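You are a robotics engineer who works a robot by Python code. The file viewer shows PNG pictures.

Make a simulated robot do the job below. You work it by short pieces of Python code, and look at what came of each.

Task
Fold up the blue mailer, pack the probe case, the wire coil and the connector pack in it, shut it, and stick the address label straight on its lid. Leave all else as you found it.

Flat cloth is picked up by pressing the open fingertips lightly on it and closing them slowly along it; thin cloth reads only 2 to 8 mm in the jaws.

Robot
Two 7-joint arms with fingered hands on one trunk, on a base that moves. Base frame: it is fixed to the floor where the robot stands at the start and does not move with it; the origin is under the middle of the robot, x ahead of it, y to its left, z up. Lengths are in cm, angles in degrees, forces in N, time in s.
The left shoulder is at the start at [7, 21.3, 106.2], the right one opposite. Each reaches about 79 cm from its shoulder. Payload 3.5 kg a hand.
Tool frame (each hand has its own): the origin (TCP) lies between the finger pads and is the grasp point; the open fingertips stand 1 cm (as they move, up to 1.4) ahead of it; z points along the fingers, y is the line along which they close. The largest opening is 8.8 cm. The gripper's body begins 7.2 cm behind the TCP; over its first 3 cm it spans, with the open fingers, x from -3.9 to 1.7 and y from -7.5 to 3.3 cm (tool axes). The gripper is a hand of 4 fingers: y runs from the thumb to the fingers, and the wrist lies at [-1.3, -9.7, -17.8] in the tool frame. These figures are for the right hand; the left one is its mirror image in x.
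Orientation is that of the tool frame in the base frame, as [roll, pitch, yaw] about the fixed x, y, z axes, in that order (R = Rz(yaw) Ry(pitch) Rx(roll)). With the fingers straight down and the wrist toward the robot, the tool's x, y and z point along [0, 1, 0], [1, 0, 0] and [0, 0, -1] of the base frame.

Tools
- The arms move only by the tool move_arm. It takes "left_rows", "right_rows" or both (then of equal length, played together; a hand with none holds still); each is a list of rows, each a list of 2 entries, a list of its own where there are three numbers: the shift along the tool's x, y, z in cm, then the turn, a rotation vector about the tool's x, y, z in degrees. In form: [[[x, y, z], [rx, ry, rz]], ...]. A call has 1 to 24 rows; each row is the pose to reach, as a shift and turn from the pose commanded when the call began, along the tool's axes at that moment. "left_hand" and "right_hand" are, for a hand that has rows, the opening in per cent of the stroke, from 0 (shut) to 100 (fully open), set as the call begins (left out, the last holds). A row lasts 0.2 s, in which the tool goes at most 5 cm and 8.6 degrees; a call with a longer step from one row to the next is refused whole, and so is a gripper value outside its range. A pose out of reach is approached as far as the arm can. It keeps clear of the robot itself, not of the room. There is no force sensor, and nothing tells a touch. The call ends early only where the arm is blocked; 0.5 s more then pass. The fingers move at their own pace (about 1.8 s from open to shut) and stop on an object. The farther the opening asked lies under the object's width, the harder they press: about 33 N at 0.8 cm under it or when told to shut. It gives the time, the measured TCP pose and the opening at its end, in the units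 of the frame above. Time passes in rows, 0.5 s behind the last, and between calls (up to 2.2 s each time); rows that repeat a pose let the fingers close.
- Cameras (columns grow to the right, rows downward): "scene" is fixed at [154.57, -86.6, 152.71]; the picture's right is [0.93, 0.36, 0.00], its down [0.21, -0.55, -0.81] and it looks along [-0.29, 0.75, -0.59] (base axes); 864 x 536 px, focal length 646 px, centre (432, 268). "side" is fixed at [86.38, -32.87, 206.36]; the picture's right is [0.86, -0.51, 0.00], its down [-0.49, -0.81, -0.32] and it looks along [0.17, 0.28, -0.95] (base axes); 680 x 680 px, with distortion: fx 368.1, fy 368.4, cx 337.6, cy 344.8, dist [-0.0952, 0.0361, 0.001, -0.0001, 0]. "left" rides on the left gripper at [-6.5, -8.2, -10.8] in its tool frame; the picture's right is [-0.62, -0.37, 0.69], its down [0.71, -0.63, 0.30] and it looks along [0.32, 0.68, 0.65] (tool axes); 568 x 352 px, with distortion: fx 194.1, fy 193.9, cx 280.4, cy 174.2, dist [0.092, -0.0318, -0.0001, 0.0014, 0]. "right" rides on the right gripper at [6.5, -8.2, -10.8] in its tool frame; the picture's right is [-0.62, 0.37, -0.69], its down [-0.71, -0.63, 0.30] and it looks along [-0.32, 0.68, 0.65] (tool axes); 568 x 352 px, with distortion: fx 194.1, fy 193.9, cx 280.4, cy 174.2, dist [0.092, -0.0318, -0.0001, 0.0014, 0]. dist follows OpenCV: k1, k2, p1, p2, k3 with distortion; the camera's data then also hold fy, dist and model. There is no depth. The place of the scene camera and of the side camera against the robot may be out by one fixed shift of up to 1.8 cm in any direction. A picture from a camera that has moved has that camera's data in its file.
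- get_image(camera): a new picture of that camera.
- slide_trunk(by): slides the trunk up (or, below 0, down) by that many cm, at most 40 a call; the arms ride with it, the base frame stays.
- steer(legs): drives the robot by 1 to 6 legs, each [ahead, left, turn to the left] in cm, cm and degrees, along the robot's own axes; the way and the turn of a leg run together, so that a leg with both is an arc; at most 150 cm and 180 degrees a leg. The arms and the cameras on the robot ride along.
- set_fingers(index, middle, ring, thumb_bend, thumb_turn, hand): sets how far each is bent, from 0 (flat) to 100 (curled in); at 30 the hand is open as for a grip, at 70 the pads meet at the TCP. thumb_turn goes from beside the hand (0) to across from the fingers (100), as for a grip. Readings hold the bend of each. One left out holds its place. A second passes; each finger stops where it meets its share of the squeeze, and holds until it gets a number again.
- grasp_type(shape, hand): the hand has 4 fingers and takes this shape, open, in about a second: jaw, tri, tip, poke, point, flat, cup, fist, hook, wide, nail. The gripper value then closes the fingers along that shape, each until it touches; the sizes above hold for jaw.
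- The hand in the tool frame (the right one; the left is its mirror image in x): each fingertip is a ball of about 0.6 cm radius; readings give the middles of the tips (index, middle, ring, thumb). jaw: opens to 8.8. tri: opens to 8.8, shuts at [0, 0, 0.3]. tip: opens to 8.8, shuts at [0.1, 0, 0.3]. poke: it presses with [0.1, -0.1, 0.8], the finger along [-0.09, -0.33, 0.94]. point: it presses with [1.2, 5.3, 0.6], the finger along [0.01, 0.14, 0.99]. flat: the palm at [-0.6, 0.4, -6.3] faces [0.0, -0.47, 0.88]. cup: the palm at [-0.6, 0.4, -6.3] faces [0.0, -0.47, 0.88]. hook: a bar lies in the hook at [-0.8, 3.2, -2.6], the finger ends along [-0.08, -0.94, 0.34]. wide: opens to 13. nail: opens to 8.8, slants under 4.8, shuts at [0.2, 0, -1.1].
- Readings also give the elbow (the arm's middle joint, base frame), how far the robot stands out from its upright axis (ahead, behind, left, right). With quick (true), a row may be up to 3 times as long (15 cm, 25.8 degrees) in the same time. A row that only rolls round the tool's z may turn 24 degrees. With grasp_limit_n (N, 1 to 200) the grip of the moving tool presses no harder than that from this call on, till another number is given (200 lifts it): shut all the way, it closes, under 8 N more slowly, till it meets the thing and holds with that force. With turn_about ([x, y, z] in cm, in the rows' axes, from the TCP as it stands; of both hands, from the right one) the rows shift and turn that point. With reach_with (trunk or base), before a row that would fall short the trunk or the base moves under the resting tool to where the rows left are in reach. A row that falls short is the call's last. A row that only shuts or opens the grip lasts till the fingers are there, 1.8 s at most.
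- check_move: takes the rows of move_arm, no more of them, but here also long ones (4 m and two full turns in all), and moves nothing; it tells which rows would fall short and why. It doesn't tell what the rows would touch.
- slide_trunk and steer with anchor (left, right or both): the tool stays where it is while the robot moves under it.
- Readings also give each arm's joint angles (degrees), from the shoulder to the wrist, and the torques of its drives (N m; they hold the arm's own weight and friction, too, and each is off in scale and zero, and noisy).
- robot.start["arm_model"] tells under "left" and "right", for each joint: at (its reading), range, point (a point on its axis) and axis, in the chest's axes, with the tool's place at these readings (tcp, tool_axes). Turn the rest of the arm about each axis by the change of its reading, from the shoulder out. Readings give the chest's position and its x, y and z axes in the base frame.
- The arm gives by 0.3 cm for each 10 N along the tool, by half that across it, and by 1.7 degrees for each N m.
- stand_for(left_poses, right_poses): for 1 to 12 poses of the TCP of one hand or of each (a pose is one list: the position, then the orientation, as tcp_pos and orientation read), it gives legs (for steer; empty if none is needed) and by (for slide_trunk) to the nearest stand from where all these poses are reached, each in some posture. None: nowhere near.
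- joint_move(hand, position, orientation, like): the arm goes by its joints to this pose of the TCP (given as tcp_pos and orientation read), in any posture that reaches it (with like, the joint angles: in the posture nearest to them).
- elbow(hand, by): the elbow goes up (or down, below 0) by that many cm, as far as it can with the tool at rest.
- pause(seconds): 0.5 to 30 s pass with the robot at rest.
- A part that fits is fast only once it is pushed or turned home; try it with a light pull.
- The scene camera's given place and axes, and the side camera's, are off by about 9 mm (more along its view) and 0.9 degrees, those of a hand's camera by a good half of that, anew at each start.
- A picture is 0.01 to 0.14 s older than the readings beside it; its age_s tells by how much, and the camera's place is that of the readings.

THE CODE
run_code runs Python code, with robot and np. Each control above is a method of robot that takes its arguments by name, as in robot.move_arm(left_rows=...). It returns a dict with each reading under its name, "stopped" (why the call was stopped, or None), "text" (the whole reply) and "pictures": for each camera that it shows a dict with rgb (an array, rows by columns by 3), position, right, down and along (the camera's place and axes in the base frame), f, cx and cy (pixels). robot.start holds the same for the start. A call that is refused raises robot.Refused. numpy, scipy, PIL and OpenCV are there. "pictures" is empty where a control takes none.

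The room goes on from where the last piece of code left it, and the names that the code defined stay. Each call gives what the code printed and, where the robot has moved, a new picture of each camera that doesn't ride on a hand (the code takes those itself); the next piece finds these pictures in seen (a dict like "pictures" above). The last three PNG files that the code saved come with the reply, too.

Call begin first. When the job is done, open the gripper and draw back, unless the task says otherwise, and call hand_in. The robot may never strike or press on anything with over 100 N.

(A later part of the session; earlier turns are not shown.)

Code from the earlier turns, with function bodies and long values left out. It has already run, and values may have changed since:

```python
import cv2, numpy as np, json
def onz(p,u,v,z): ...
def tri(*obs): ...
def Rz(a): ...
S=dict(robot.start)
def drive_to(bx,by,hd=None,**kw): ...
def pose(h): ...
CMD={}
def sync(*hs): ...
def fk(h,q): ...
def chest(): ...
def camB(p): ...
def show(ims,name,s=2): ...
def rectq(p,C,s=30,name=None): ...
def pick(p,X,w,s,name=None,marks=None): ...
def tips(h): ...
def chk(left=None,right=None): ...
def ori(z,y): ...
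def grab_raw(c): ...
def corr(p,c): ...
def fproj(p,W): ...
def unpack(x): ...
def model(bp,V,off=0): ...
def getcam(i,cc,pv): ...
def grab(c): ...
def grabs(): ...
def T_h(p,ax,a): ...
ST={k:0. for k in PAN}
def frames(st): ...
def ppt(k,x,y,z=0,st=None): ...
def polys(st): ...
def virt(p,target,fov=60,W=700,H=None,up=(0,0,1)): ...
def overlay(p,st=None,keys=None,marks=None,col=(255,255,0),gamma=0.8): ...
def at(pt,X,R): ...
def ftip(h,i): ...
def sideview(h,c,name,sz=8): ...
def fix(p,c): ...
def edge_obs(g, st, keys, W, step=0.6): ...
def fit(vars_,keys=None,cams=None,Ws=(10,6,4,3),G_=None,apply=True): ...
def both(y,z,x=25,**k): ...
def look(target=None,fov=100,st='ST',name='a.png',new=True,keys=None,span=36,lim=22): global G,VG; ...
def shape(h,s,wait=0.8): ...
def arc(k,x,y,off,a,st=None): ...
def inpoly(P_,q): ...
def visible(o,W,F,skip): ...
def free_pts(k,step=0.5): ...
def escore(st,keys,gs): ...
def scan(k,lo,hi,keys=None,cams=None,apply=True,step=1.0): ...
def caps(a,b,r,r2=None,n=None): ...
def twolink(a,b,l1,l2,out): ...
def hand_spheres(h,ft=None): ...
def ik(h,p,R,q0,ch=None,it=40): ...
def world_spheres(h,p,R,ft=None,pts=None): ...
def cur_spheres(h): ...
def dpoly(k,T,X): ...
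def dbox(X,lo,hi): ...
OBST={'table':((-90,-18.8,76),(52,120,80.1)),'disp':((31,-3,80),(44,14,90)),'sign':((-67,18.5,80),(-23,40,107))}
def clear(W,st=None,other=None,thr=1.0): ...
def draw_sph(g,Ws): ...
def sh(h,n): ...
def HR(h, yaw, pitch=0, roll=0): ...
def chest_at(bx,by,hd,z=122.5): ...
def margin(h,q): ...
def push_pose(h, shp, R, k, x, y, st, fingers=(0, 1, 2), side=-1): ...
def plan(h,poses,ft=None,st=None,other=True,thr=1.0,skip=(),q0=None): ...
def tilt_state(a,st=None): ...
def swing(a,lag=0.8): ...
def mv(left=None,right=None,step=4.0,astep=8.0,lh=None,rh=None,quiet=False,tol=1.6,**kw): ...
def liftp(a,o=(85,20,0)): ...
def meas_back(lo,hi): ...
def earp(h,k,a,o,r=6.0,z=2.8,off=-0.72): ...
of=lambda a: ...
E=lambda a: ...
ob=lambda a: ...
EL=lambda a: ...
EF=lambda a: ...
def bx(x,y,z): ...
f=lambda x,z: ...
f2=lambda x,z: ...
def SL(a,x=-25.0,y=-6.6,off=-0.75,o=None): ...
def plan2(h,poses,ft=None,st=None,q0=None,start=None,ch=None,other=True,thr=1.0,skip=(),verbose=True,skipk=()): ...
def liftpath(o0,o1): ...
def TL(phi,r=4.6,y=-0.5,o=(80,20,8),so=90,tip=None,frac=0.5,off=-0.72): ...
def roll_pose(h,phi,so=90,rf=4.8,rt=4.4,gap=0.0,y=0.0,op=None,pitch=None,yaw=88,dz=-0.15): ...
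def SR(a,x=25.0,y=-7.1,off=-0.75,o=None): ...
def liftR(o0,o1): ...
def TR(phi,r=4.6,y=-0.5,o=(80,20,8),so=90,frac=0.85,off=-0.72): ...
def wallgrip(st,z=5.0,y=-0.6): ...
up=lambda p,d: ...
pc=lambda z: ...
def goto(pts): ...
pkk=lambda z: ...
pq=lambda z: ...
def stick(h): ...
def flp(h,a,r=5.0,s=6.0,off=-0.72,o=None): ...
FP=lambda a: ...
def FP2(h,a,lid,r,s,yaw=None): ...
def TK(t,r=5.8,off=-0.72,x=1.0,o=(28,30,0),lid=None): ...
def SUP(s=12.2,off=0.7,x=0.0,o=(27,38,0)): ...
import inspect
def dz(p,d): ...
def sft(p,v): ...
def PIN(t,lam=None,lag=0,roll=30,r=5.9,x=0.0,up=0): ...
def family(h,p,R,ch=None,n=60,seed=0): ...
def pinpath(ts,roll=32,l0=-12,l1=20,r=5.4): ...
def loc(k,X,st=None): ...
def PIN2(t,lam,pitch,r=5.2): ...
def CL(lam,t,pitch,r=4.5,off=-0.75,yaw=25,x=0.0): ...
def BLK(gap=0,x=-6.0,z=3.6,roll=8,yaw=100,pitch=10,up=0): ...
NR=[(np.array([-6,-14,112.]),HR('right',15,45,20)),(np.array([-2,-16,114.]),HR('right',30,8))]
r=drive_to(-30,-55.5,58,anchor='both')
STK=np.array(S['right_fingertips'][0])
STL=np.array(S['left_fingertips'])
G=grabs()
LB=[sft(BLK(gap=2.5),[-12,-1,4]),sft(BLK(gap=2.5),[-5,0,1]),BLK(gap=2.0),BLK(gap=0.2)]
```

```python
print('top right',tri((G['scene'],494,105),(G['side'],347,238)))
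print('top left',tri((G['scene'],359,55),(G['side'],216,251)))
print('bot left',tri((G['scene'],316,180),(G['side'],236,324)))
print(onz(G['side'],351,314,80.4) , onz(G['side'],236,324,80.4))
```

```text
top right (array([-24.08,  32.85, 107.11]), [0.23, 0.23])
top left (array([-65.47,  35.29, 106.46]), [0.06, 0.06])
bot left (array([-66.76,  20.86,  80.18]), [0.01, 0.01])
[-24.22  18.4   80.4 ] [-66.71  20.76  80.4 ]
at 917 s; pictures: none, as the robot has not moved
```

```python
OBST.pop('sign')
for i,z in enumerate(range(80,107,4)): OBST['sign%d'%i]=((-67.5,18.2+(z-80)*0.54,z),(-23.3,45,z+4))
L1=(np.array([-38,2,91.]),Rz(ST['th'])@HR('left',85,10,5))
plan2('left',[L1],thr=2); chk(left=L1)
mv(left=L1)
R1=(np.array([-8,-13,113.]),HR('right',28,0)); plan2('right',[R1],thr=2); mv(right=R1)
r=drive_to(-30.5,-54.9,58,anchor='both'); print(r['stopped']); sync()
print(pose('left')[0],pose('right')[0],S['left_joint angles'],S['right_joint angles'],chest()[0])
LB=[sft(BLK(gap=1.5),[-9,0,3]),sft(BLK(gap=1.5),[-4,0,1]),BLK(gap=1.5),BLK(gap=0.2)]
plan2('left',LB,thr=2); chk(left=LB)
```

```text
0 [-38.   2.  91.] e0.0 m13 [126, 45, 29, 90, 3, -49, -97] []
every row is in reach
left fingertips at the last pose, as now bent (base frame): [[104.4, -2.4, 94.6], [97.1, 3.4, 95.6], [97.5, 4.7, 96.0], [99.4, -0.9, 94.6]]
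left at [-38.07   1.96  91.12] err [-0.07 -0.04  0.12] ang 0.2 q [128.9, 41.8, 21.7, 90.6, -6.1, -48.9, -92.0]
0 [ -8. -13. 113.] e0.0 m11 [155, 45, 66, 117, 56, -27, -46] []
right at [ -7.96 -12.82 112.87] err [ 0.04  0.18 -0.13] ang 0.1 q [155.3, 45.3, 66.2, 117.5, 56.0, -27.0, -45.4]
base [-30.18 -55.07  57.86]
None
[-38.17   2.18  91.16] [ -8.34 -12.76 112.9 ] [167.9, 61.0, -17.3, 103.3, 4.6, -47.4, -102.2] [143.3, 21.5, 71.8, 98.8, 43.9, -30.6, -51.0] [-29.54 -51.95 111.4 ]
0 [-32.    8.   83.5] e0.0 m19 [113, 51, 21, 68, -8, -64, -101] [(1.4, 'index', 'soL'), (1.5, 'index', 'back'), (1.5, 'index', 'ebL'), (1.9, 'index', 'sbL')]
1 [-27.    8.   81.5] e0.0 m52 [105, 45, 28, 65, -8, -61, -98] [(0.5, 'index', 'back'), (0.5, 'index', 'ebL'), (0.9, 'index', 'soL'), (1.2, 'index', 'siL'), (1.7, 'index', 'lid')]
2 [-23.    8.   80.5] e0.0 m54 [100, 41, 33, 61, -8, -59, -96] [(1.2, 'index', 'back'), (1.4, 'thumb', 'back'), (1.4, 'thumb', 'ebL'), (1.5, 'thumb', 'soL')]
3 [-23.2   6.7  80.5] e0.0 m58 [103, 42, 31, 66, -8, -56, -96] [(0.2, 'index', 'back'), (0.2, 'thumb', 'back'), (0.2, 'thumb', 'ebL'), (0.2, 'thumb', 'soL'), (0.9, 'thumb', 'siL')]
every row is in reach
left fingertips at the last pose, as now bent (base frame): [[118.9, -5.3, 84.1], [113.5, 2.2, 85.1], [114.2, 3.4, 85.4], [114.4, -2.5, 84.2]]
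at 925 s; pictures: scene, side
```

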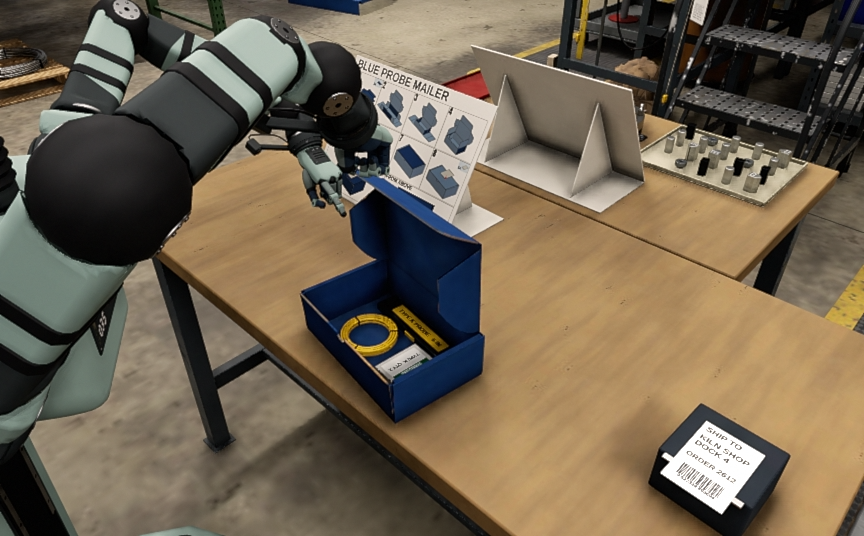

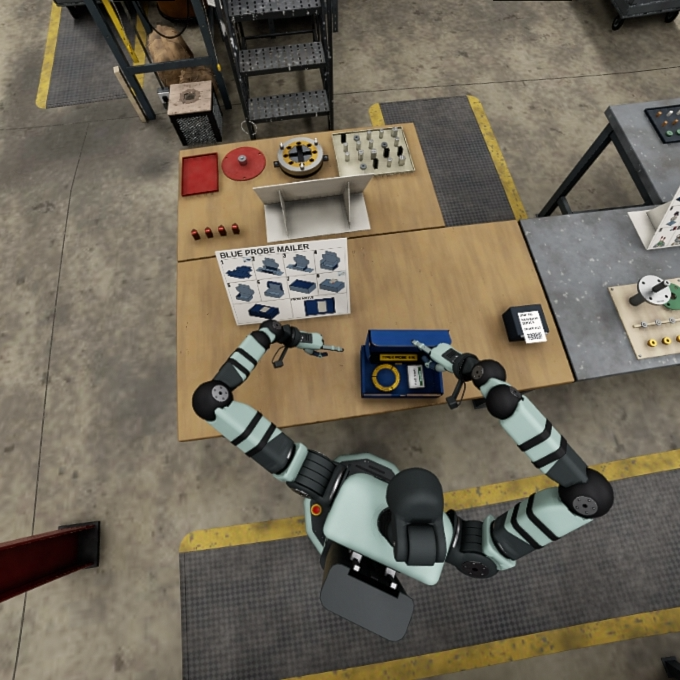

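```python
LB=[sft(BLK(gap=2.3),[-10,0,3.5]),sft(BLK(gap=2.3),[-4,0,1]),BLK(gap=1.8),BLK(gap=0.3)]
mv(left=LB,step=2.0)
print(loc('bottom',tips('left')).round(2))
seq=[(6,54,-10,5.2,-3.0),(6,54,-10,5.2,-0.8),(6,72,-7,5.0,-0.75),(8,88,-3,4.8,-0.75),(25,90,3,4.6,-0.75),(45,90,10,4.4,-0.75),(58,96,15,4.3,-0.75),(64,98,16,4.3,-0.75),(73,98,18,4.3,-0.75)]
C=[CL(l,t,p,r,o,x=-7.0,yaw=33) for l,t,p,r,o in seq]
C0=sft(C[0][0],[2,-2,3])
plan2('right',[C0]+[c[0] for c in C],st=[ST]+[c[1] for c in C],thr=1.5); chk(right=[C0]+[c[0] for c in C])
look(target=[-14,0,92],span=24)
```

```text
left at [-23.16   6.73  80.62] err [-0.   -0.06  0.11] ang 0.5 q [104.4, 42.1, 28.4, 67.5, -11.2, -55.9, -94.3]
[[ -6.01   9.43   3.76]
 [-14.53  13.1    4.62]
 [-14.57  14.48   4.99]
 [-11.3    9.55   3.83]]
0 [-11.3  -9.5 111.6] e0.0 m27 [142, 4, 68, 81, 48, -40, -51] []
1 [-13.3  -7.5 108.6] e0.0 m22 [138, 0, 68, 79, 47, -36, -49] []
2 [-13.5  -8.7 106.8] e0.0 m25 [137, 2, 69, 85, 46, -32, -47] [(0.1, 'index', 'tuck'), (0.4, 'ring', 'tuck'), (0.5, 'middle', 'tuck')]
3 [-13.6  -9.4 104.9] e0.0 m29 [135, 6, 70, 93, 44, -24, -45] [(0.1, 'index', 'tuck'), (0.6, 'middle', 'tuck'), (0.7, 'ring', 'tuck')]
4 [-13.7 -10.1 102.7] e0.0 m32 [133, 10, 71, 100, 41, -15, -43] [(0.1, 'index', 'tuck'), (0.9, 'middle', 'tuck'), (1.0, 'ring', 'tuck')]
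5 [-14.5 -14.1  99.3] e0.0 m25 [130, 17, 71, 118, 38, 1, -38] [(0.1, 'index', 'tuck'), (1.3, 'middle', 'tuck'), (1.3, 'ring', 'tuck')]
6 [-15.2 -17.7  94.1] e0.0 m11 [123, 21, 66, 132, 32, 23, -40] [(0.1, 'index', 'tuck')]
7 [-15.5 -18.7  89.7] e0.0 m8 [113, 23, 62, 135, 23, 38, -53] [(0.0, 'index', 'tuck')]
8 [-15.6 -19.   87.8] e0.0 m8 [108, 24, 60, 135, 19, 41, -60] [(0.1, 'index', 'tuck')]
9 [-15.7 -19.3  85. ] e0.0 m10 [99, 26, 57, 134, 8, 46, -75] [(0.1, 'index', 'tuck'), (0.8, 'index', 'front'), (1.3, 'ring', 'front')]
every row is in reach
right fingertips at the last pose, as now bent (base frame): [[109.5, -19.7, 89.3], [111.6, -28.8, 89.2], [112.9, -29.1, 89.6], [108.9, -24.9, 88.5]]
at 928 s; pictures: scene, side, a.png
```

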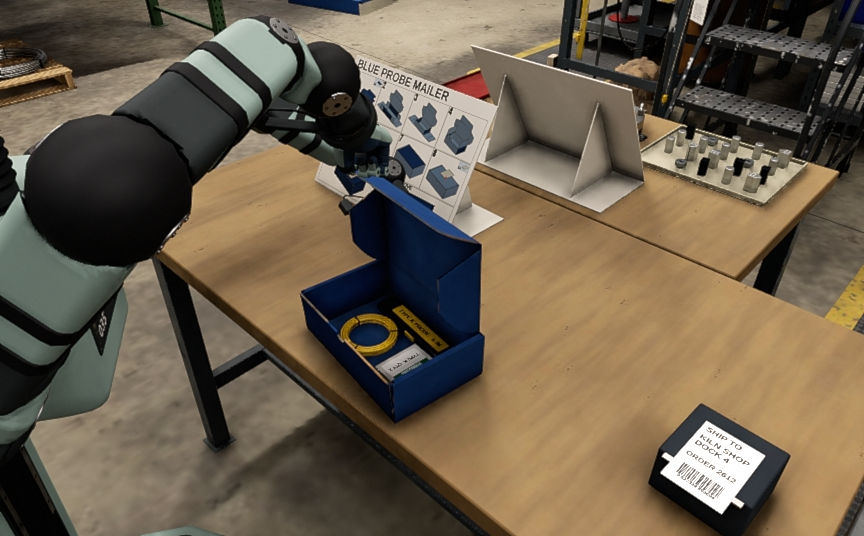

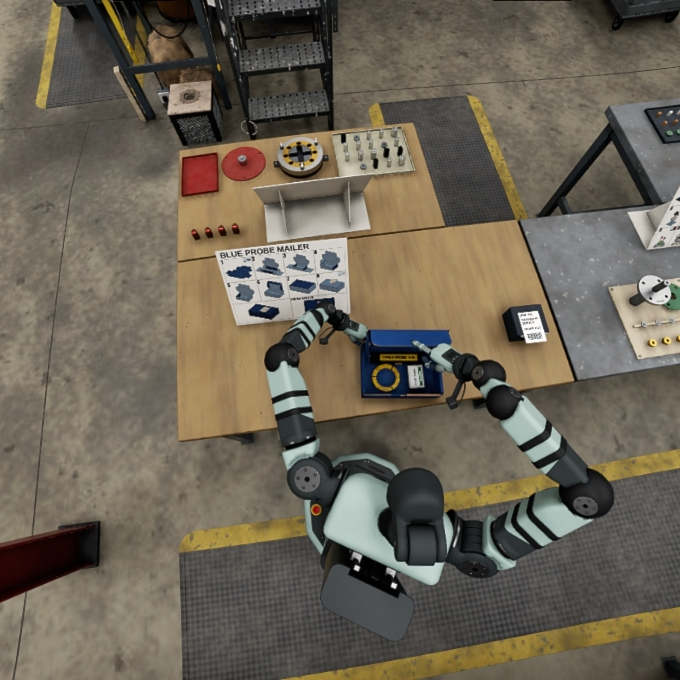

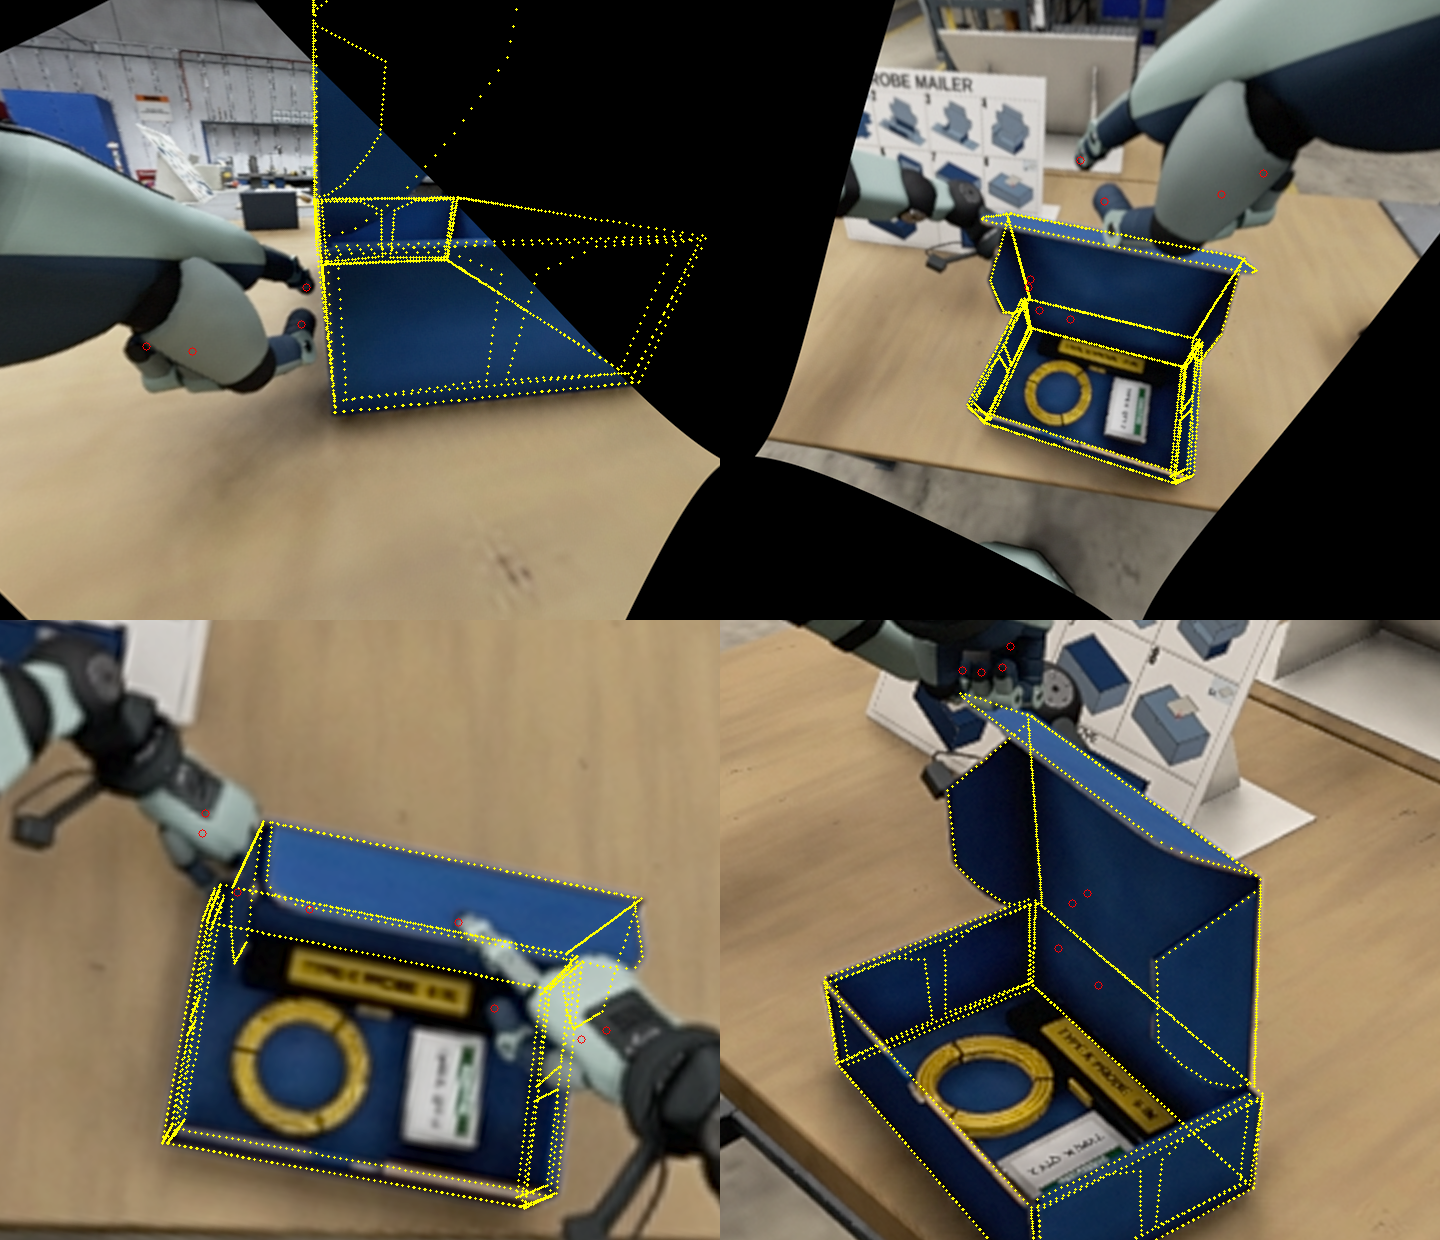

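```python
seq=[(6,54,-10,4.9,-3.0),(6,54,-10,4.9,-0.8),(16,59,-8,4.8,-0.75),(30,67,-3,4.7,-0.7),(42,79,4,4.6,-0.6)]
C=[CL(l,t,p,r,o,x=-7.0,yaw=33) for l,t,p,r,o in seq]
plan2('right',[c[0] for c in C],st=[c[1] for c in C],thr=1.0)
mv(right=[C0,C[0][0]],left=BLK(gap=0.1),quiet=True)
mv(right=[c[0] for c in C[1:]],step=1.0,astep=3)
G=grabs(); ST.update(lid=42,tuck=76)
scan('lid',25,60,keys=['lid','flL','flR']); scan('tuck',50,100,keys=['tuck'])
fit(['x','y','th','lid','tuck'],['soL','soR','lid','tuck','flL','flR','back'],Ws=(8,6,4,3))
print(loc('tuck',tips('right'))[0]-[0,31.75,0],S['right_bend'])
look(target=[-14,-6,92],span=24,new=False)
```

```text
0 [-13.3  -7.3 108.5] e0.0 m22 [138, 0, 68, 78, 46, -36, -49] []
1 [-13.4  -8.5 106.6] e0.0 m24 [137, 2, 69, 85, 46, -32, -47] [(0.1, 'index', 'tuck'), (0.2, 'middle', 'tuck'), (0.2, 'ring', 'tuck')]
2 [-13.9 -11.8 104.8] e0.0 m28 [137, 8, 72, 99, 45, -23, -42] [(0.1, 'index', 'tuck'), (0.4, 'middle', 'tuck'), (0.6, 'ring', 'tuck')]
3 [-14.6 -15.7 101. ] e0.0 m27 [134, 15, 73, 116, 42, -8, -36] [(-0.0, 'index', 'tuck'), (0.9, 'middle', 'tuck')]
4 [-15.  -17.9  96.2] e0.0 m15 [128, 19, 70, 129, 38, 11, -35] [(-0.1, 'index', 'tuck')]
right at [-14.52 -17.9   96.13] err [ 0.51 -0.02 -0.04] ang 0.8 q [129.3, 19.5, 68.8, 129.9, 36.7, 12.1, -34.7]
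scan lid [(41.0, 166), (25.0, 74), (30.0, 40)] med 49
scan tuck [(77.0, 113), (59.0, 49), (50.0, 46)] med 63
fit {'x': -11.44, 'y': -6.76, 'th': -8.74, 'lid': 39.82, 'tuck': 75.46} rms 0.80 {'lid': 121, 'back': 96, 'soR': 35, 'tuck': 53, 'soL': 16, 'flR': 41, 'flL': 21}
[-6.6   4.73 -0.15] [0.0, 100.0, 100.0, 100.0, 82.0]
at 934 s; pictures: scene, side, a.png
```

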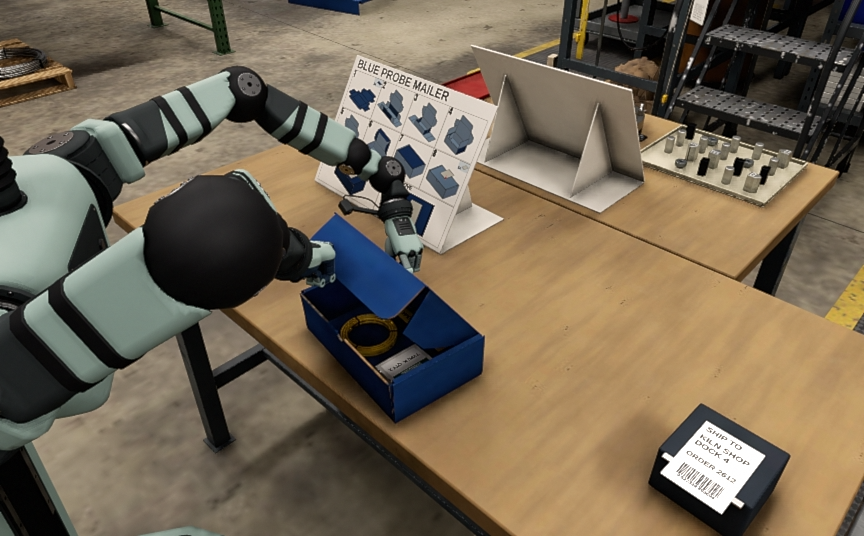

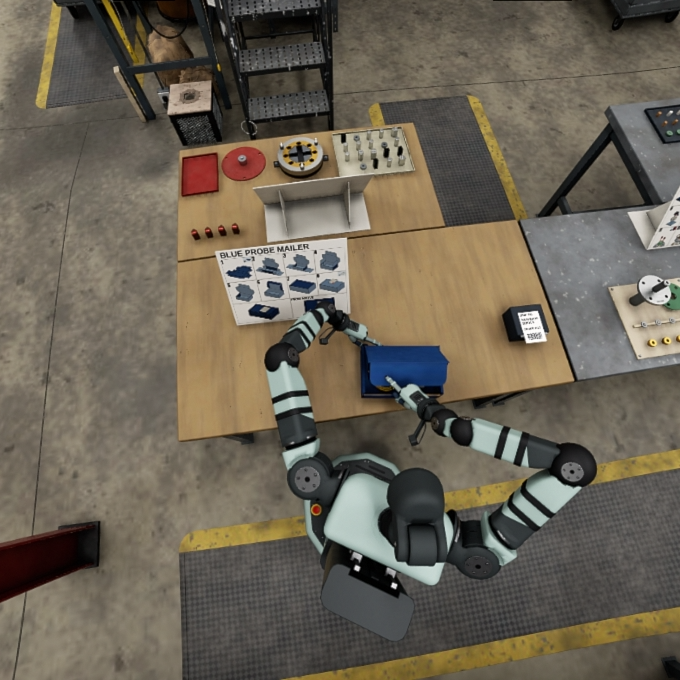

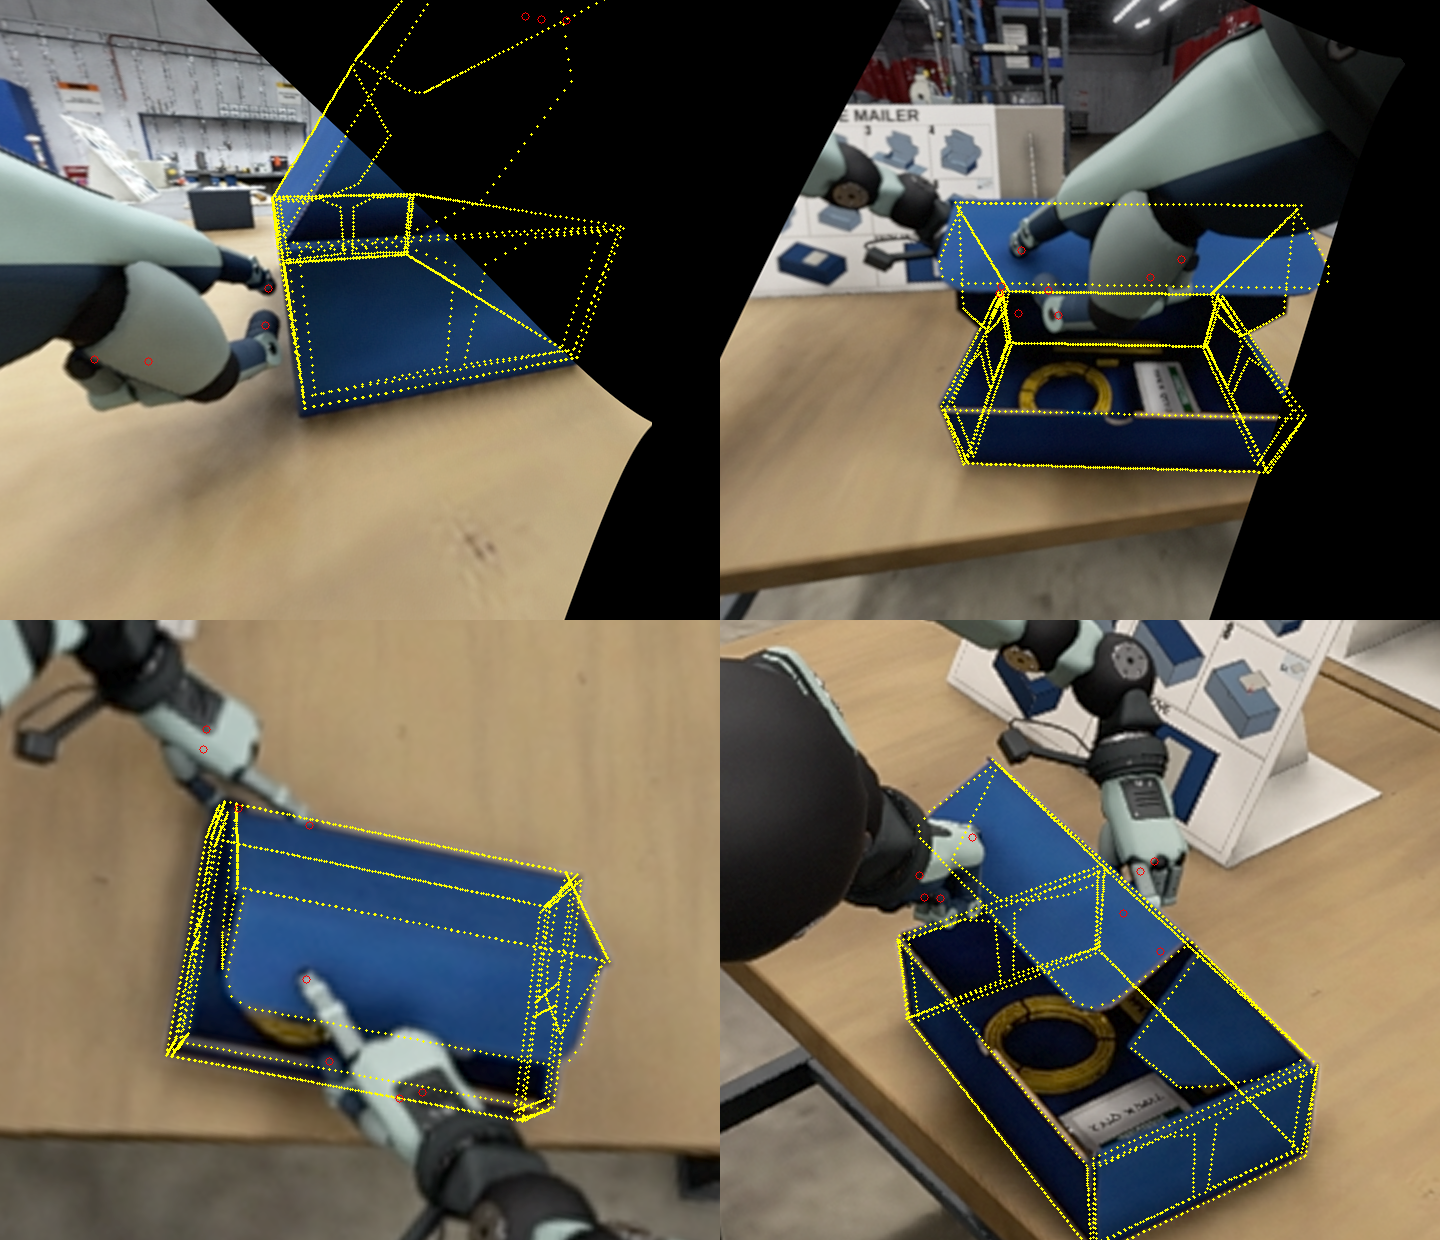

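```python
fit(['x','y','th','back','lid','tuck'],['soL','soR','lid','tuck','flL','flR','back'],Ws=(6,4,3),apply=False)
ST.update(x=-11.56,y=-6.55,th=-8.5)
seq=[(50,87,9,4.6,-0.45),(55,93,12,4.6,-0.35),(59,97,14,4.6,-0.3)]
C=[CL(l,t,p,r,o,x=-7.0,yaw=33) for l,t,p,r,o in seq]
mv(right=[c[0] for c in C],step=0.8,astep=3)
G=grabs(); ST.update(lid=58,tuck=94)
scan('lid',45,70,keys=['lid','flL','flR']); scan('tuck',75,110,keys=['tuck'])
fit(['x','y','th','lid','tuck'],['soL','soR','lid','tuck','flL','flR','back'],Ws=(8,6,4,3))
print(loc('tuck',tips('right'))[0]-[0,31.75,0],S['right_bend'],loc('bottom',ppt('tuck',0,38.95)),loc('bottom',tips('left')).round(2))
look(target=[-14,-8,89],span=19,new=False)
```

```text
fit {'x': -11.41, 'y': -6.36, 'th': -8.9, 'back': 90.08, 'lid': 36.53, 'tuck': 75.56} rms 0.75 {'lid': 116, 'back': 88, 'soR': 28, 'tuck': 53, 'soL': 17, 'flR': 43, 'flL': 21}
right at [-15.2  -18.78  89.02] err [ 0.28 -0.17 -0.02] ang 0.9 q [112.7, 22.6, 60.0, 135.7, 21.6, 38.5, -53.2]
scan lid [(58.0, 191), (45.0, 81)] med 92
scan tuck [(94.0, 96), (75.0, 42)] med 57
fit {'x': -11.29, 'y': -6.49, 'th': -9.97, 'lid': 57.84, 'tuck': 85.58} rms 0.68 {'lid': 143, 'back': 105, 'tuck': 22, 'soR': 34, 'flR': 35, 'flL': 21, 'soL': 2}
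[-6.89  4.94  0.1 ] [0.0, 100.0, 100.0, 100.0, 82.0] [[ 0.   -8.96 11.29]] [[ -6.57   9.11   3.78]
 [-15.12  12.48   4.65]
 [-15.2   13.85   5.02]
 [-11.77   9.32   4.13]]
at 937 s; pictures: scene, side, a.png
```

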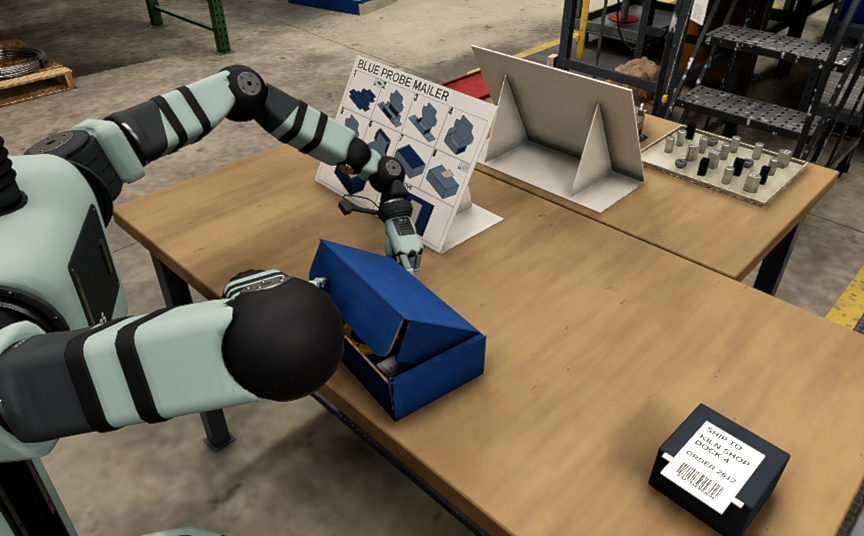

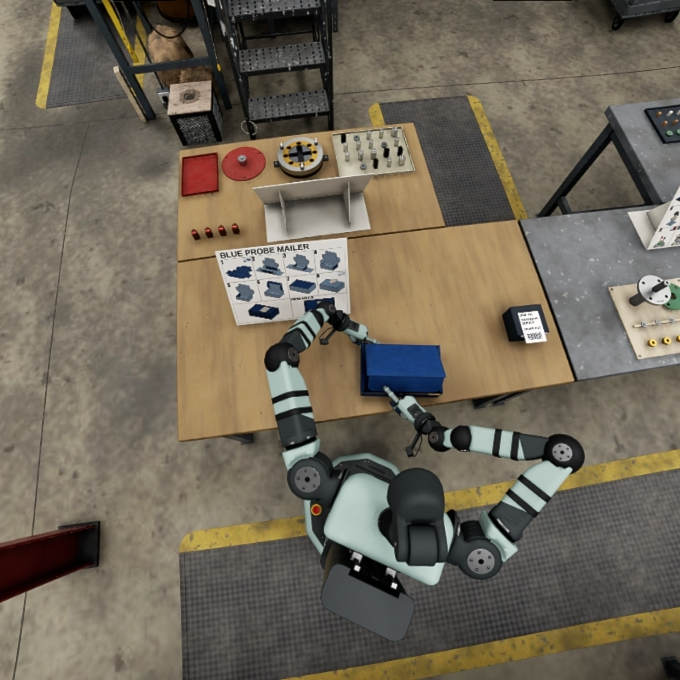

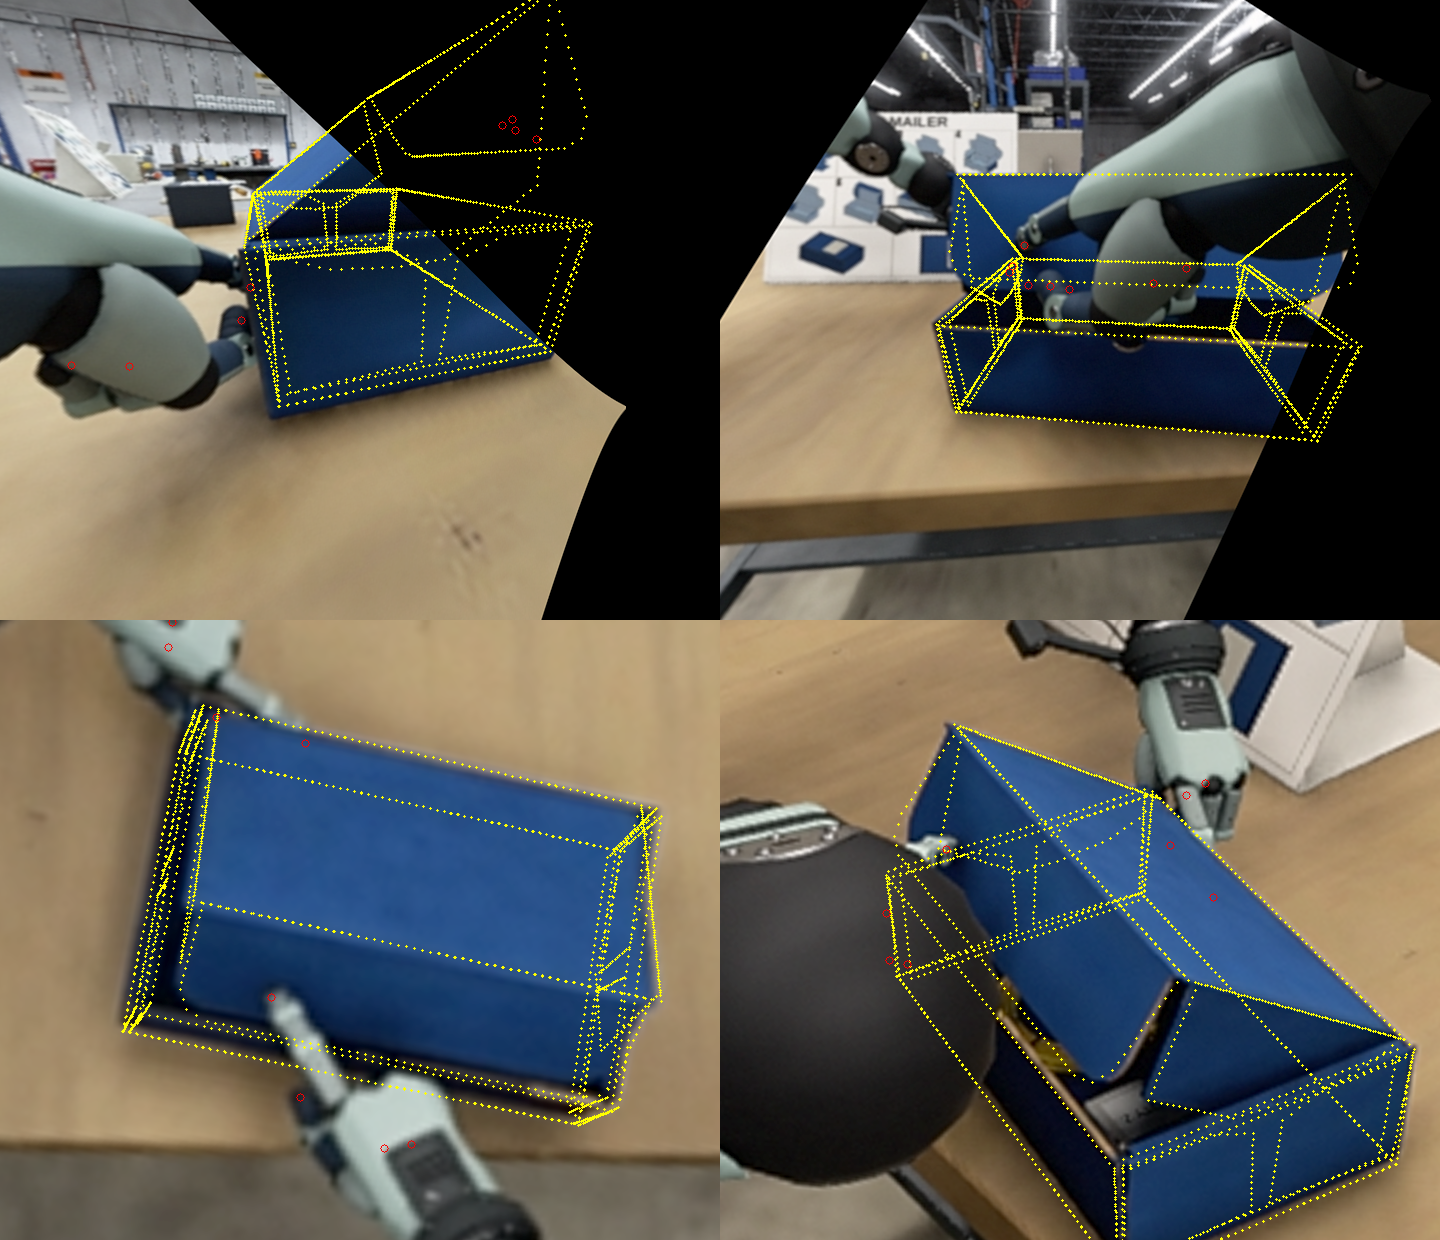

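```python
ST.update(x=-11.4,y=-6.1,th=-9.0,back=90.3,lid=54.5,tuck=93)
fit(['x','y','th','back','lid','tuck'],['soL','soR','lid','tuck','flL','flR','back','front'],Ws=(5,4,3))
scan('tuck',80,110,keys=['tuck'],apply=False,cams=['scene'])
scan('tuck',80,110,keys=['tuck'],apply=False,cams=['right'])
scan('tuck',80,110,keys=['tuck'],apply=False,cams=['side'])
print(loc('tuck',tips('right'))[0]-[0,31.75,0],loc('bottom',ppt('tuck',0,38.95)),loc('bottom',tips('left')).round(2))
look(target=[-14,-8,89],span=19,new=False)
```

```text
fit {'x': -11.32, 'y': -6.21, 'th': -10.02, 'back': 89.0, 'lid': 55.75, 'tuck': 90.2} rms 0.66 {'lid': 139, 'back': 107, 'tuck': 26, 'soR': 32, 'flR': 34, 'flL': 22, 'soL': 1}
scan tuck [(94.0, 37), (105.0, 14)] med 19
scan tuck [(101.0, 11), (91.0, 7), (80.0, 5)] med 7
scan tuck [(95.0, 47)] med 30
[-6.8   4.92 -0.29] [[-0.   -8.79 10.93]] [[ -6.49   8.83   3.78]
 [-15.05  12.19   4.65]
 [-15.13  13.57   5.02]
 [-11.7    9.04   4.13]]
at 937 s; pictures: a.png
```

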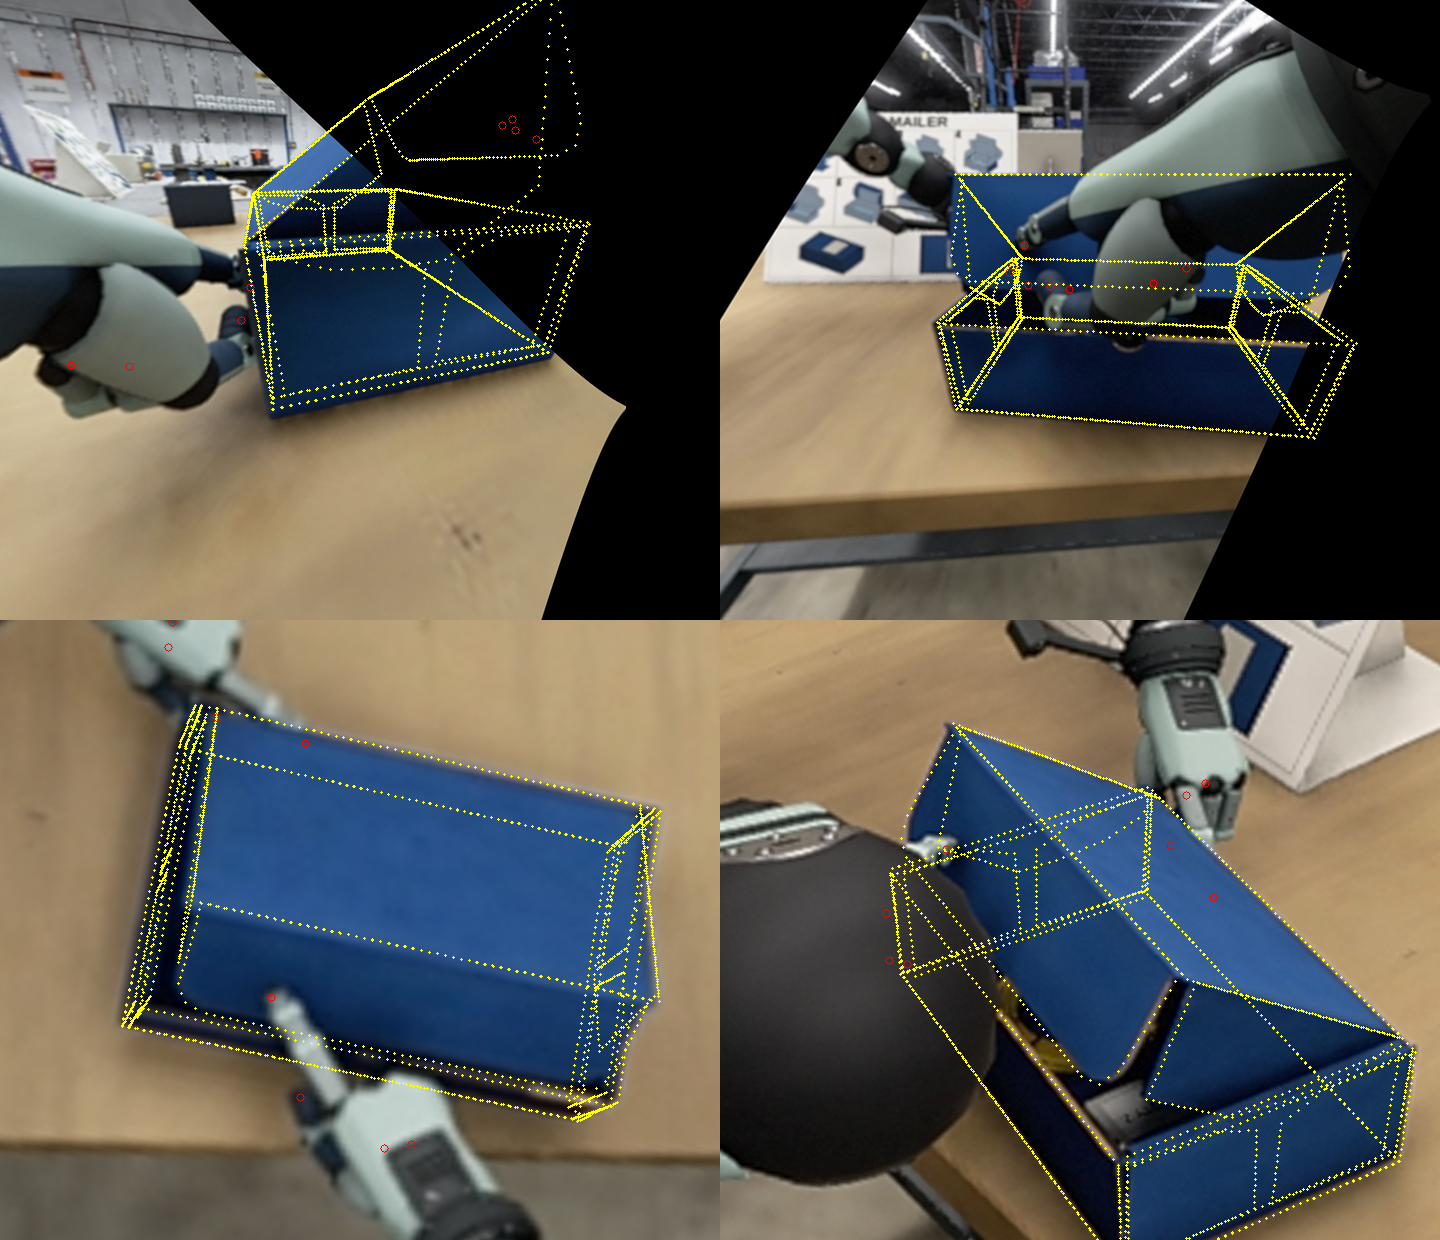

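```python
ST['tuck']=94.5
def CLd(lam,t,pitch,dr=0):
    X0=tips('right')[0]; l=loc('tuck',X0)[0]
    st=dict(ST); st['tuck']=t; st['lid']=lam
    X=ppt('tuck',l[0],l[1]+dr,l[2],st)
    Xc=CMD['right'][0]+CMD['right'][1]@STK
    return at(STK,Xc+(X-X0),Rz(-8.5)@HR('right',33,pitch)),st
a,st=CLd(62.5,100.5,16); print(a[0]-CMD['right'][0],loc('bottom',ppt('tuck',0,38.95,0,st)))
mv(right=a,step=0.5,astep=3)
G=grabs(); ST.update(st)
scan('lid',50,70,keys=['lid','flL','flR']); scan('tuck',85,110,keys=['tuck'])
print(loc('tuck',tips('right'))[0]-[0,31.75,0],S['right_bend'],loc('bottom',ppt('tuck',0,38.95)),loc('bottom',tips('left')).round(2))
look(target=ppt('bottom',0,-8,8),span=16,new=False,st=None,fov=80)
```

```text
[-0.07  0.07 -2.42] [[ 0.   -7.87  8.39]]
right at [-15.32 -18.82  86.6 ] err [ 0.22 -0.29 -0.01] ang 0.7 q [105.4, 24.3, 58.2, 134.6, 14.5, 42.9, -64.6]
scan lid [(62.0, 212)] med 102
scan tuck [(100.0, 101), (92.0, 65), (88.0, 59)] med 65
[-6.86  5.1  -0.73] [0.0, 100.0, 100.0, 100.0, 82.0] [[ 0.   -7.92  8.55]] [[ -6.52   8.81   3.72]
 [-15.08  12.08   4.54]
 [-15.16  13.45   4.91]
 [-11.64   9.19   4.18]]
at 938 s; pictures: scene, side, a.png
```

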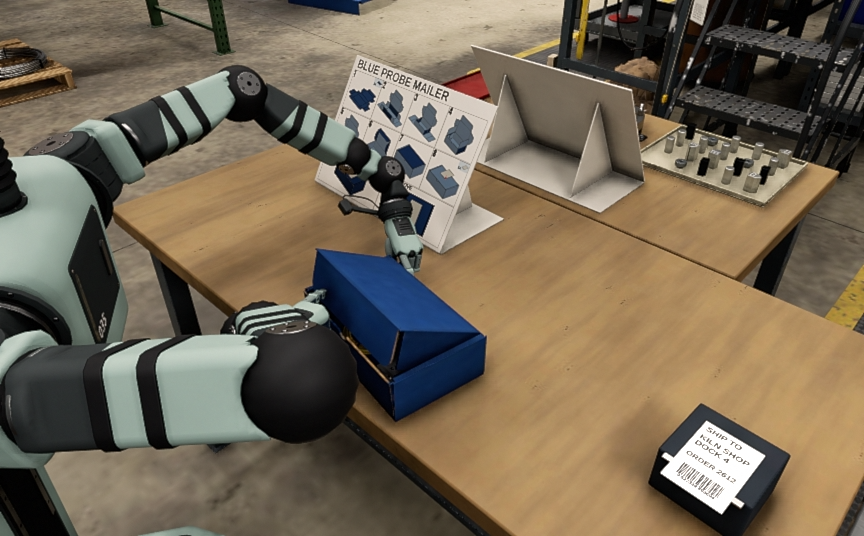

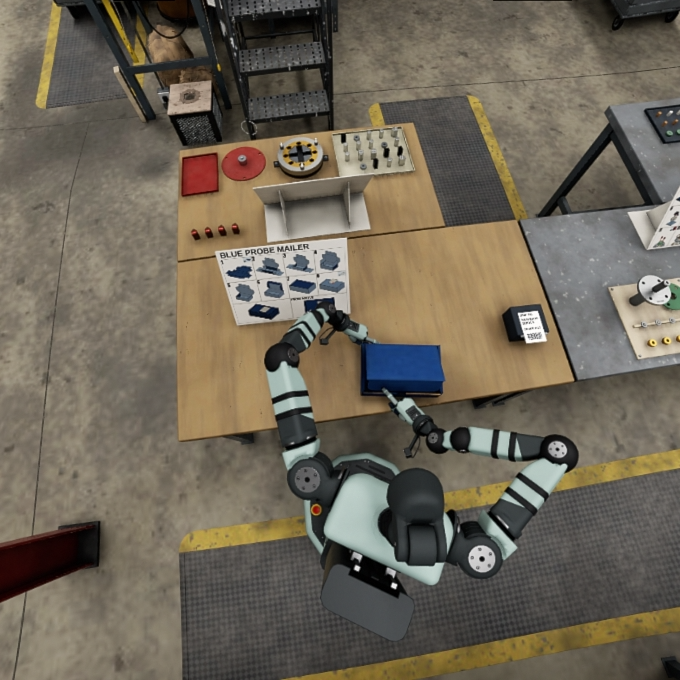

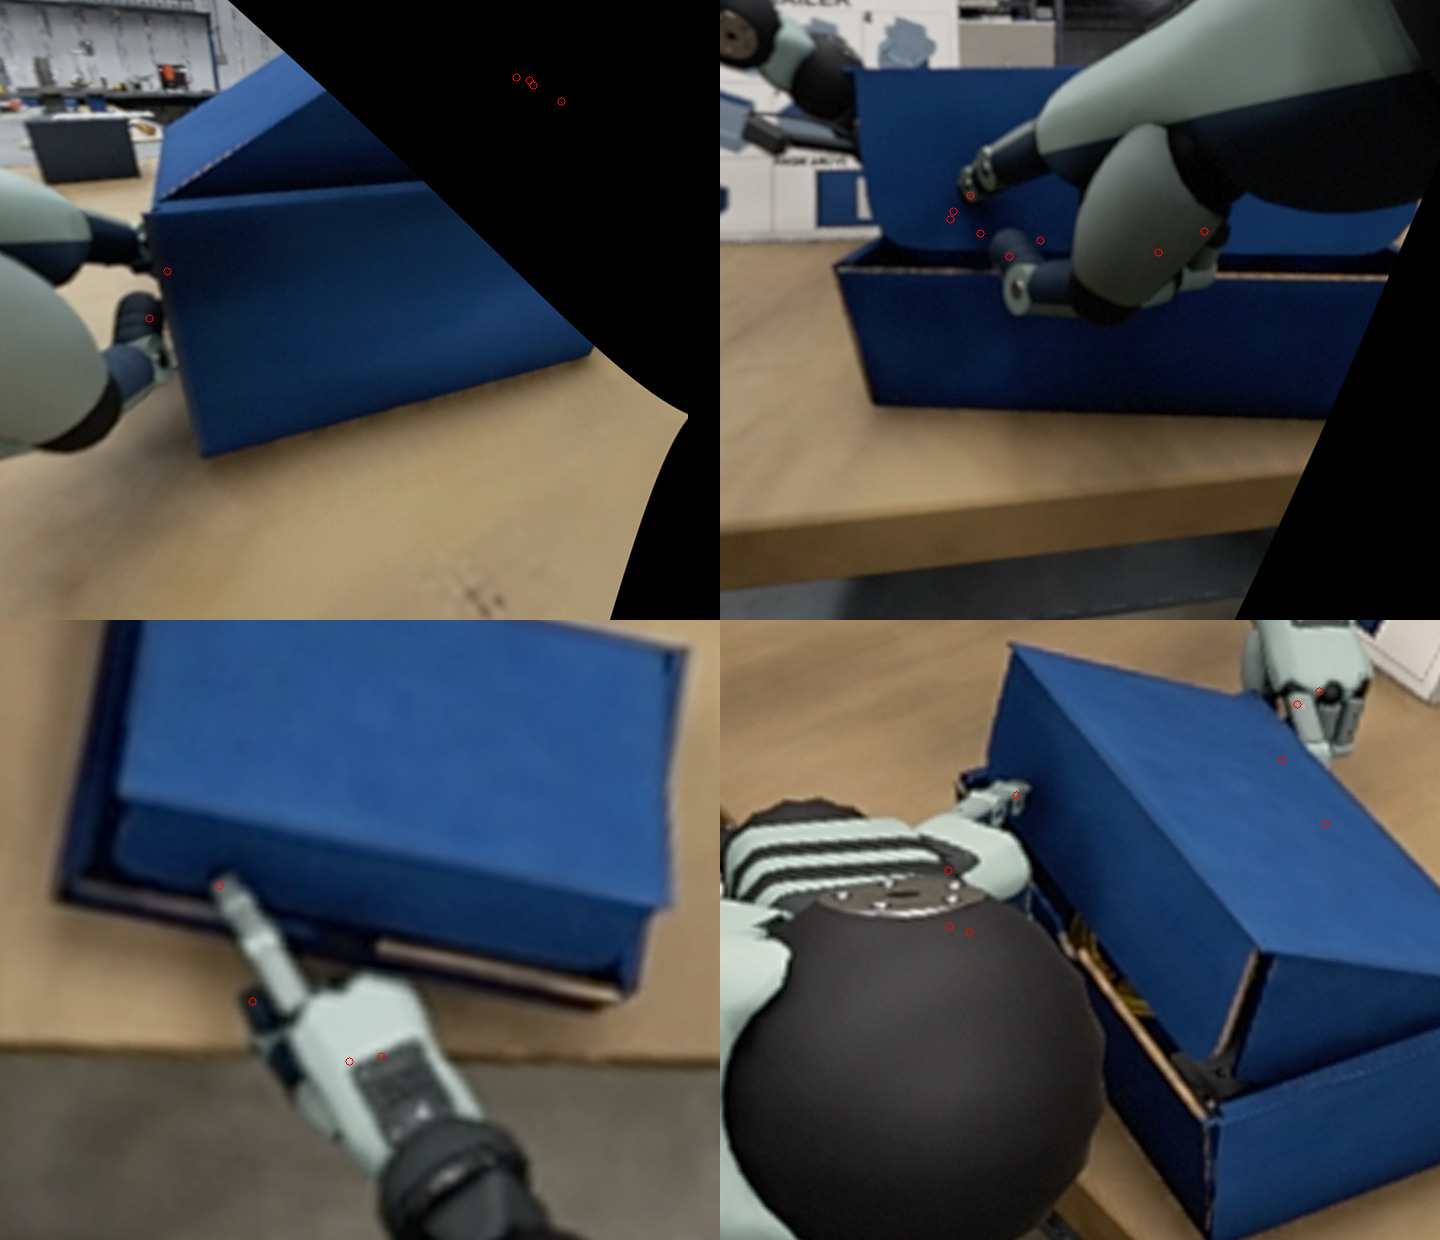

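```python
a1,st1=CLd(65.5,100.5,16); a,st=CLd(69,100,16); print(a[0]-CMD['right'][0],loc('bottom',ppt('tuck',0,38.95,0,st)))
plan2('right',[a1,a],st=[st1,st],thr=1.0)
mv(right=[a1,a],step=0.4,astep=3)
G=grabs(); ST.update(st)
scan('lid',55,75,keys=['lid','flL','flR']); scan('tuck',85,110,keys=['tuck'],apply=False)
print(loc('tuck',tips('right'))[0]-[0,31.75,0],S['right_bend'],loc('bottom',ppt('tuck',0,38.95)),loc('bottom',tips('right')).round(2))
look(target=ppt('bottom',0,-8,8),span=16,new=False,st=None,fov=80)
```

```text
[-0.05 -0.26 -2.  ] [[-0.   -7.91  6.56]]
0 [-15.6 -18.7  85.6] e0.0 m11 [104, 23, 58, 133, 14, 43, -65] [(-0.3, 'index', 'tuck')]
1 [-15.6 -18.8  84.6] e0.0 m11 [102, 23, 57, 132, 12, 44, -68] [(-0.3, 'index', 'tuck'), (0.5, 'index', 'front'), (1.0, 'ring', 'front')]
right at [-15.34 -18.99  84.51] err [ 0.25 -0.2  -0.1 ] ang 0.6 q [101.6, 24.2, 55.9, 133.3, 9.8, 44.7, -70.6]
scan lid [(65.0, 217)] med 115
scan tuck [(105.0, 107), (92.0, 78)] med 78
[-6.77  6.43 -0.31] [0.0, 100.0, 100.0, 100.0, 82.0] [[ 0.   -7.94  7.7 ]] [[ -6.77  -8.03   8.53]
 [  0.06 -14.44   8.54]
 [  1.3  -14.03   9.03]
 [ -4.42 -12.58   7.68]]
at 940 s; pictures: scene, side, a.png
```

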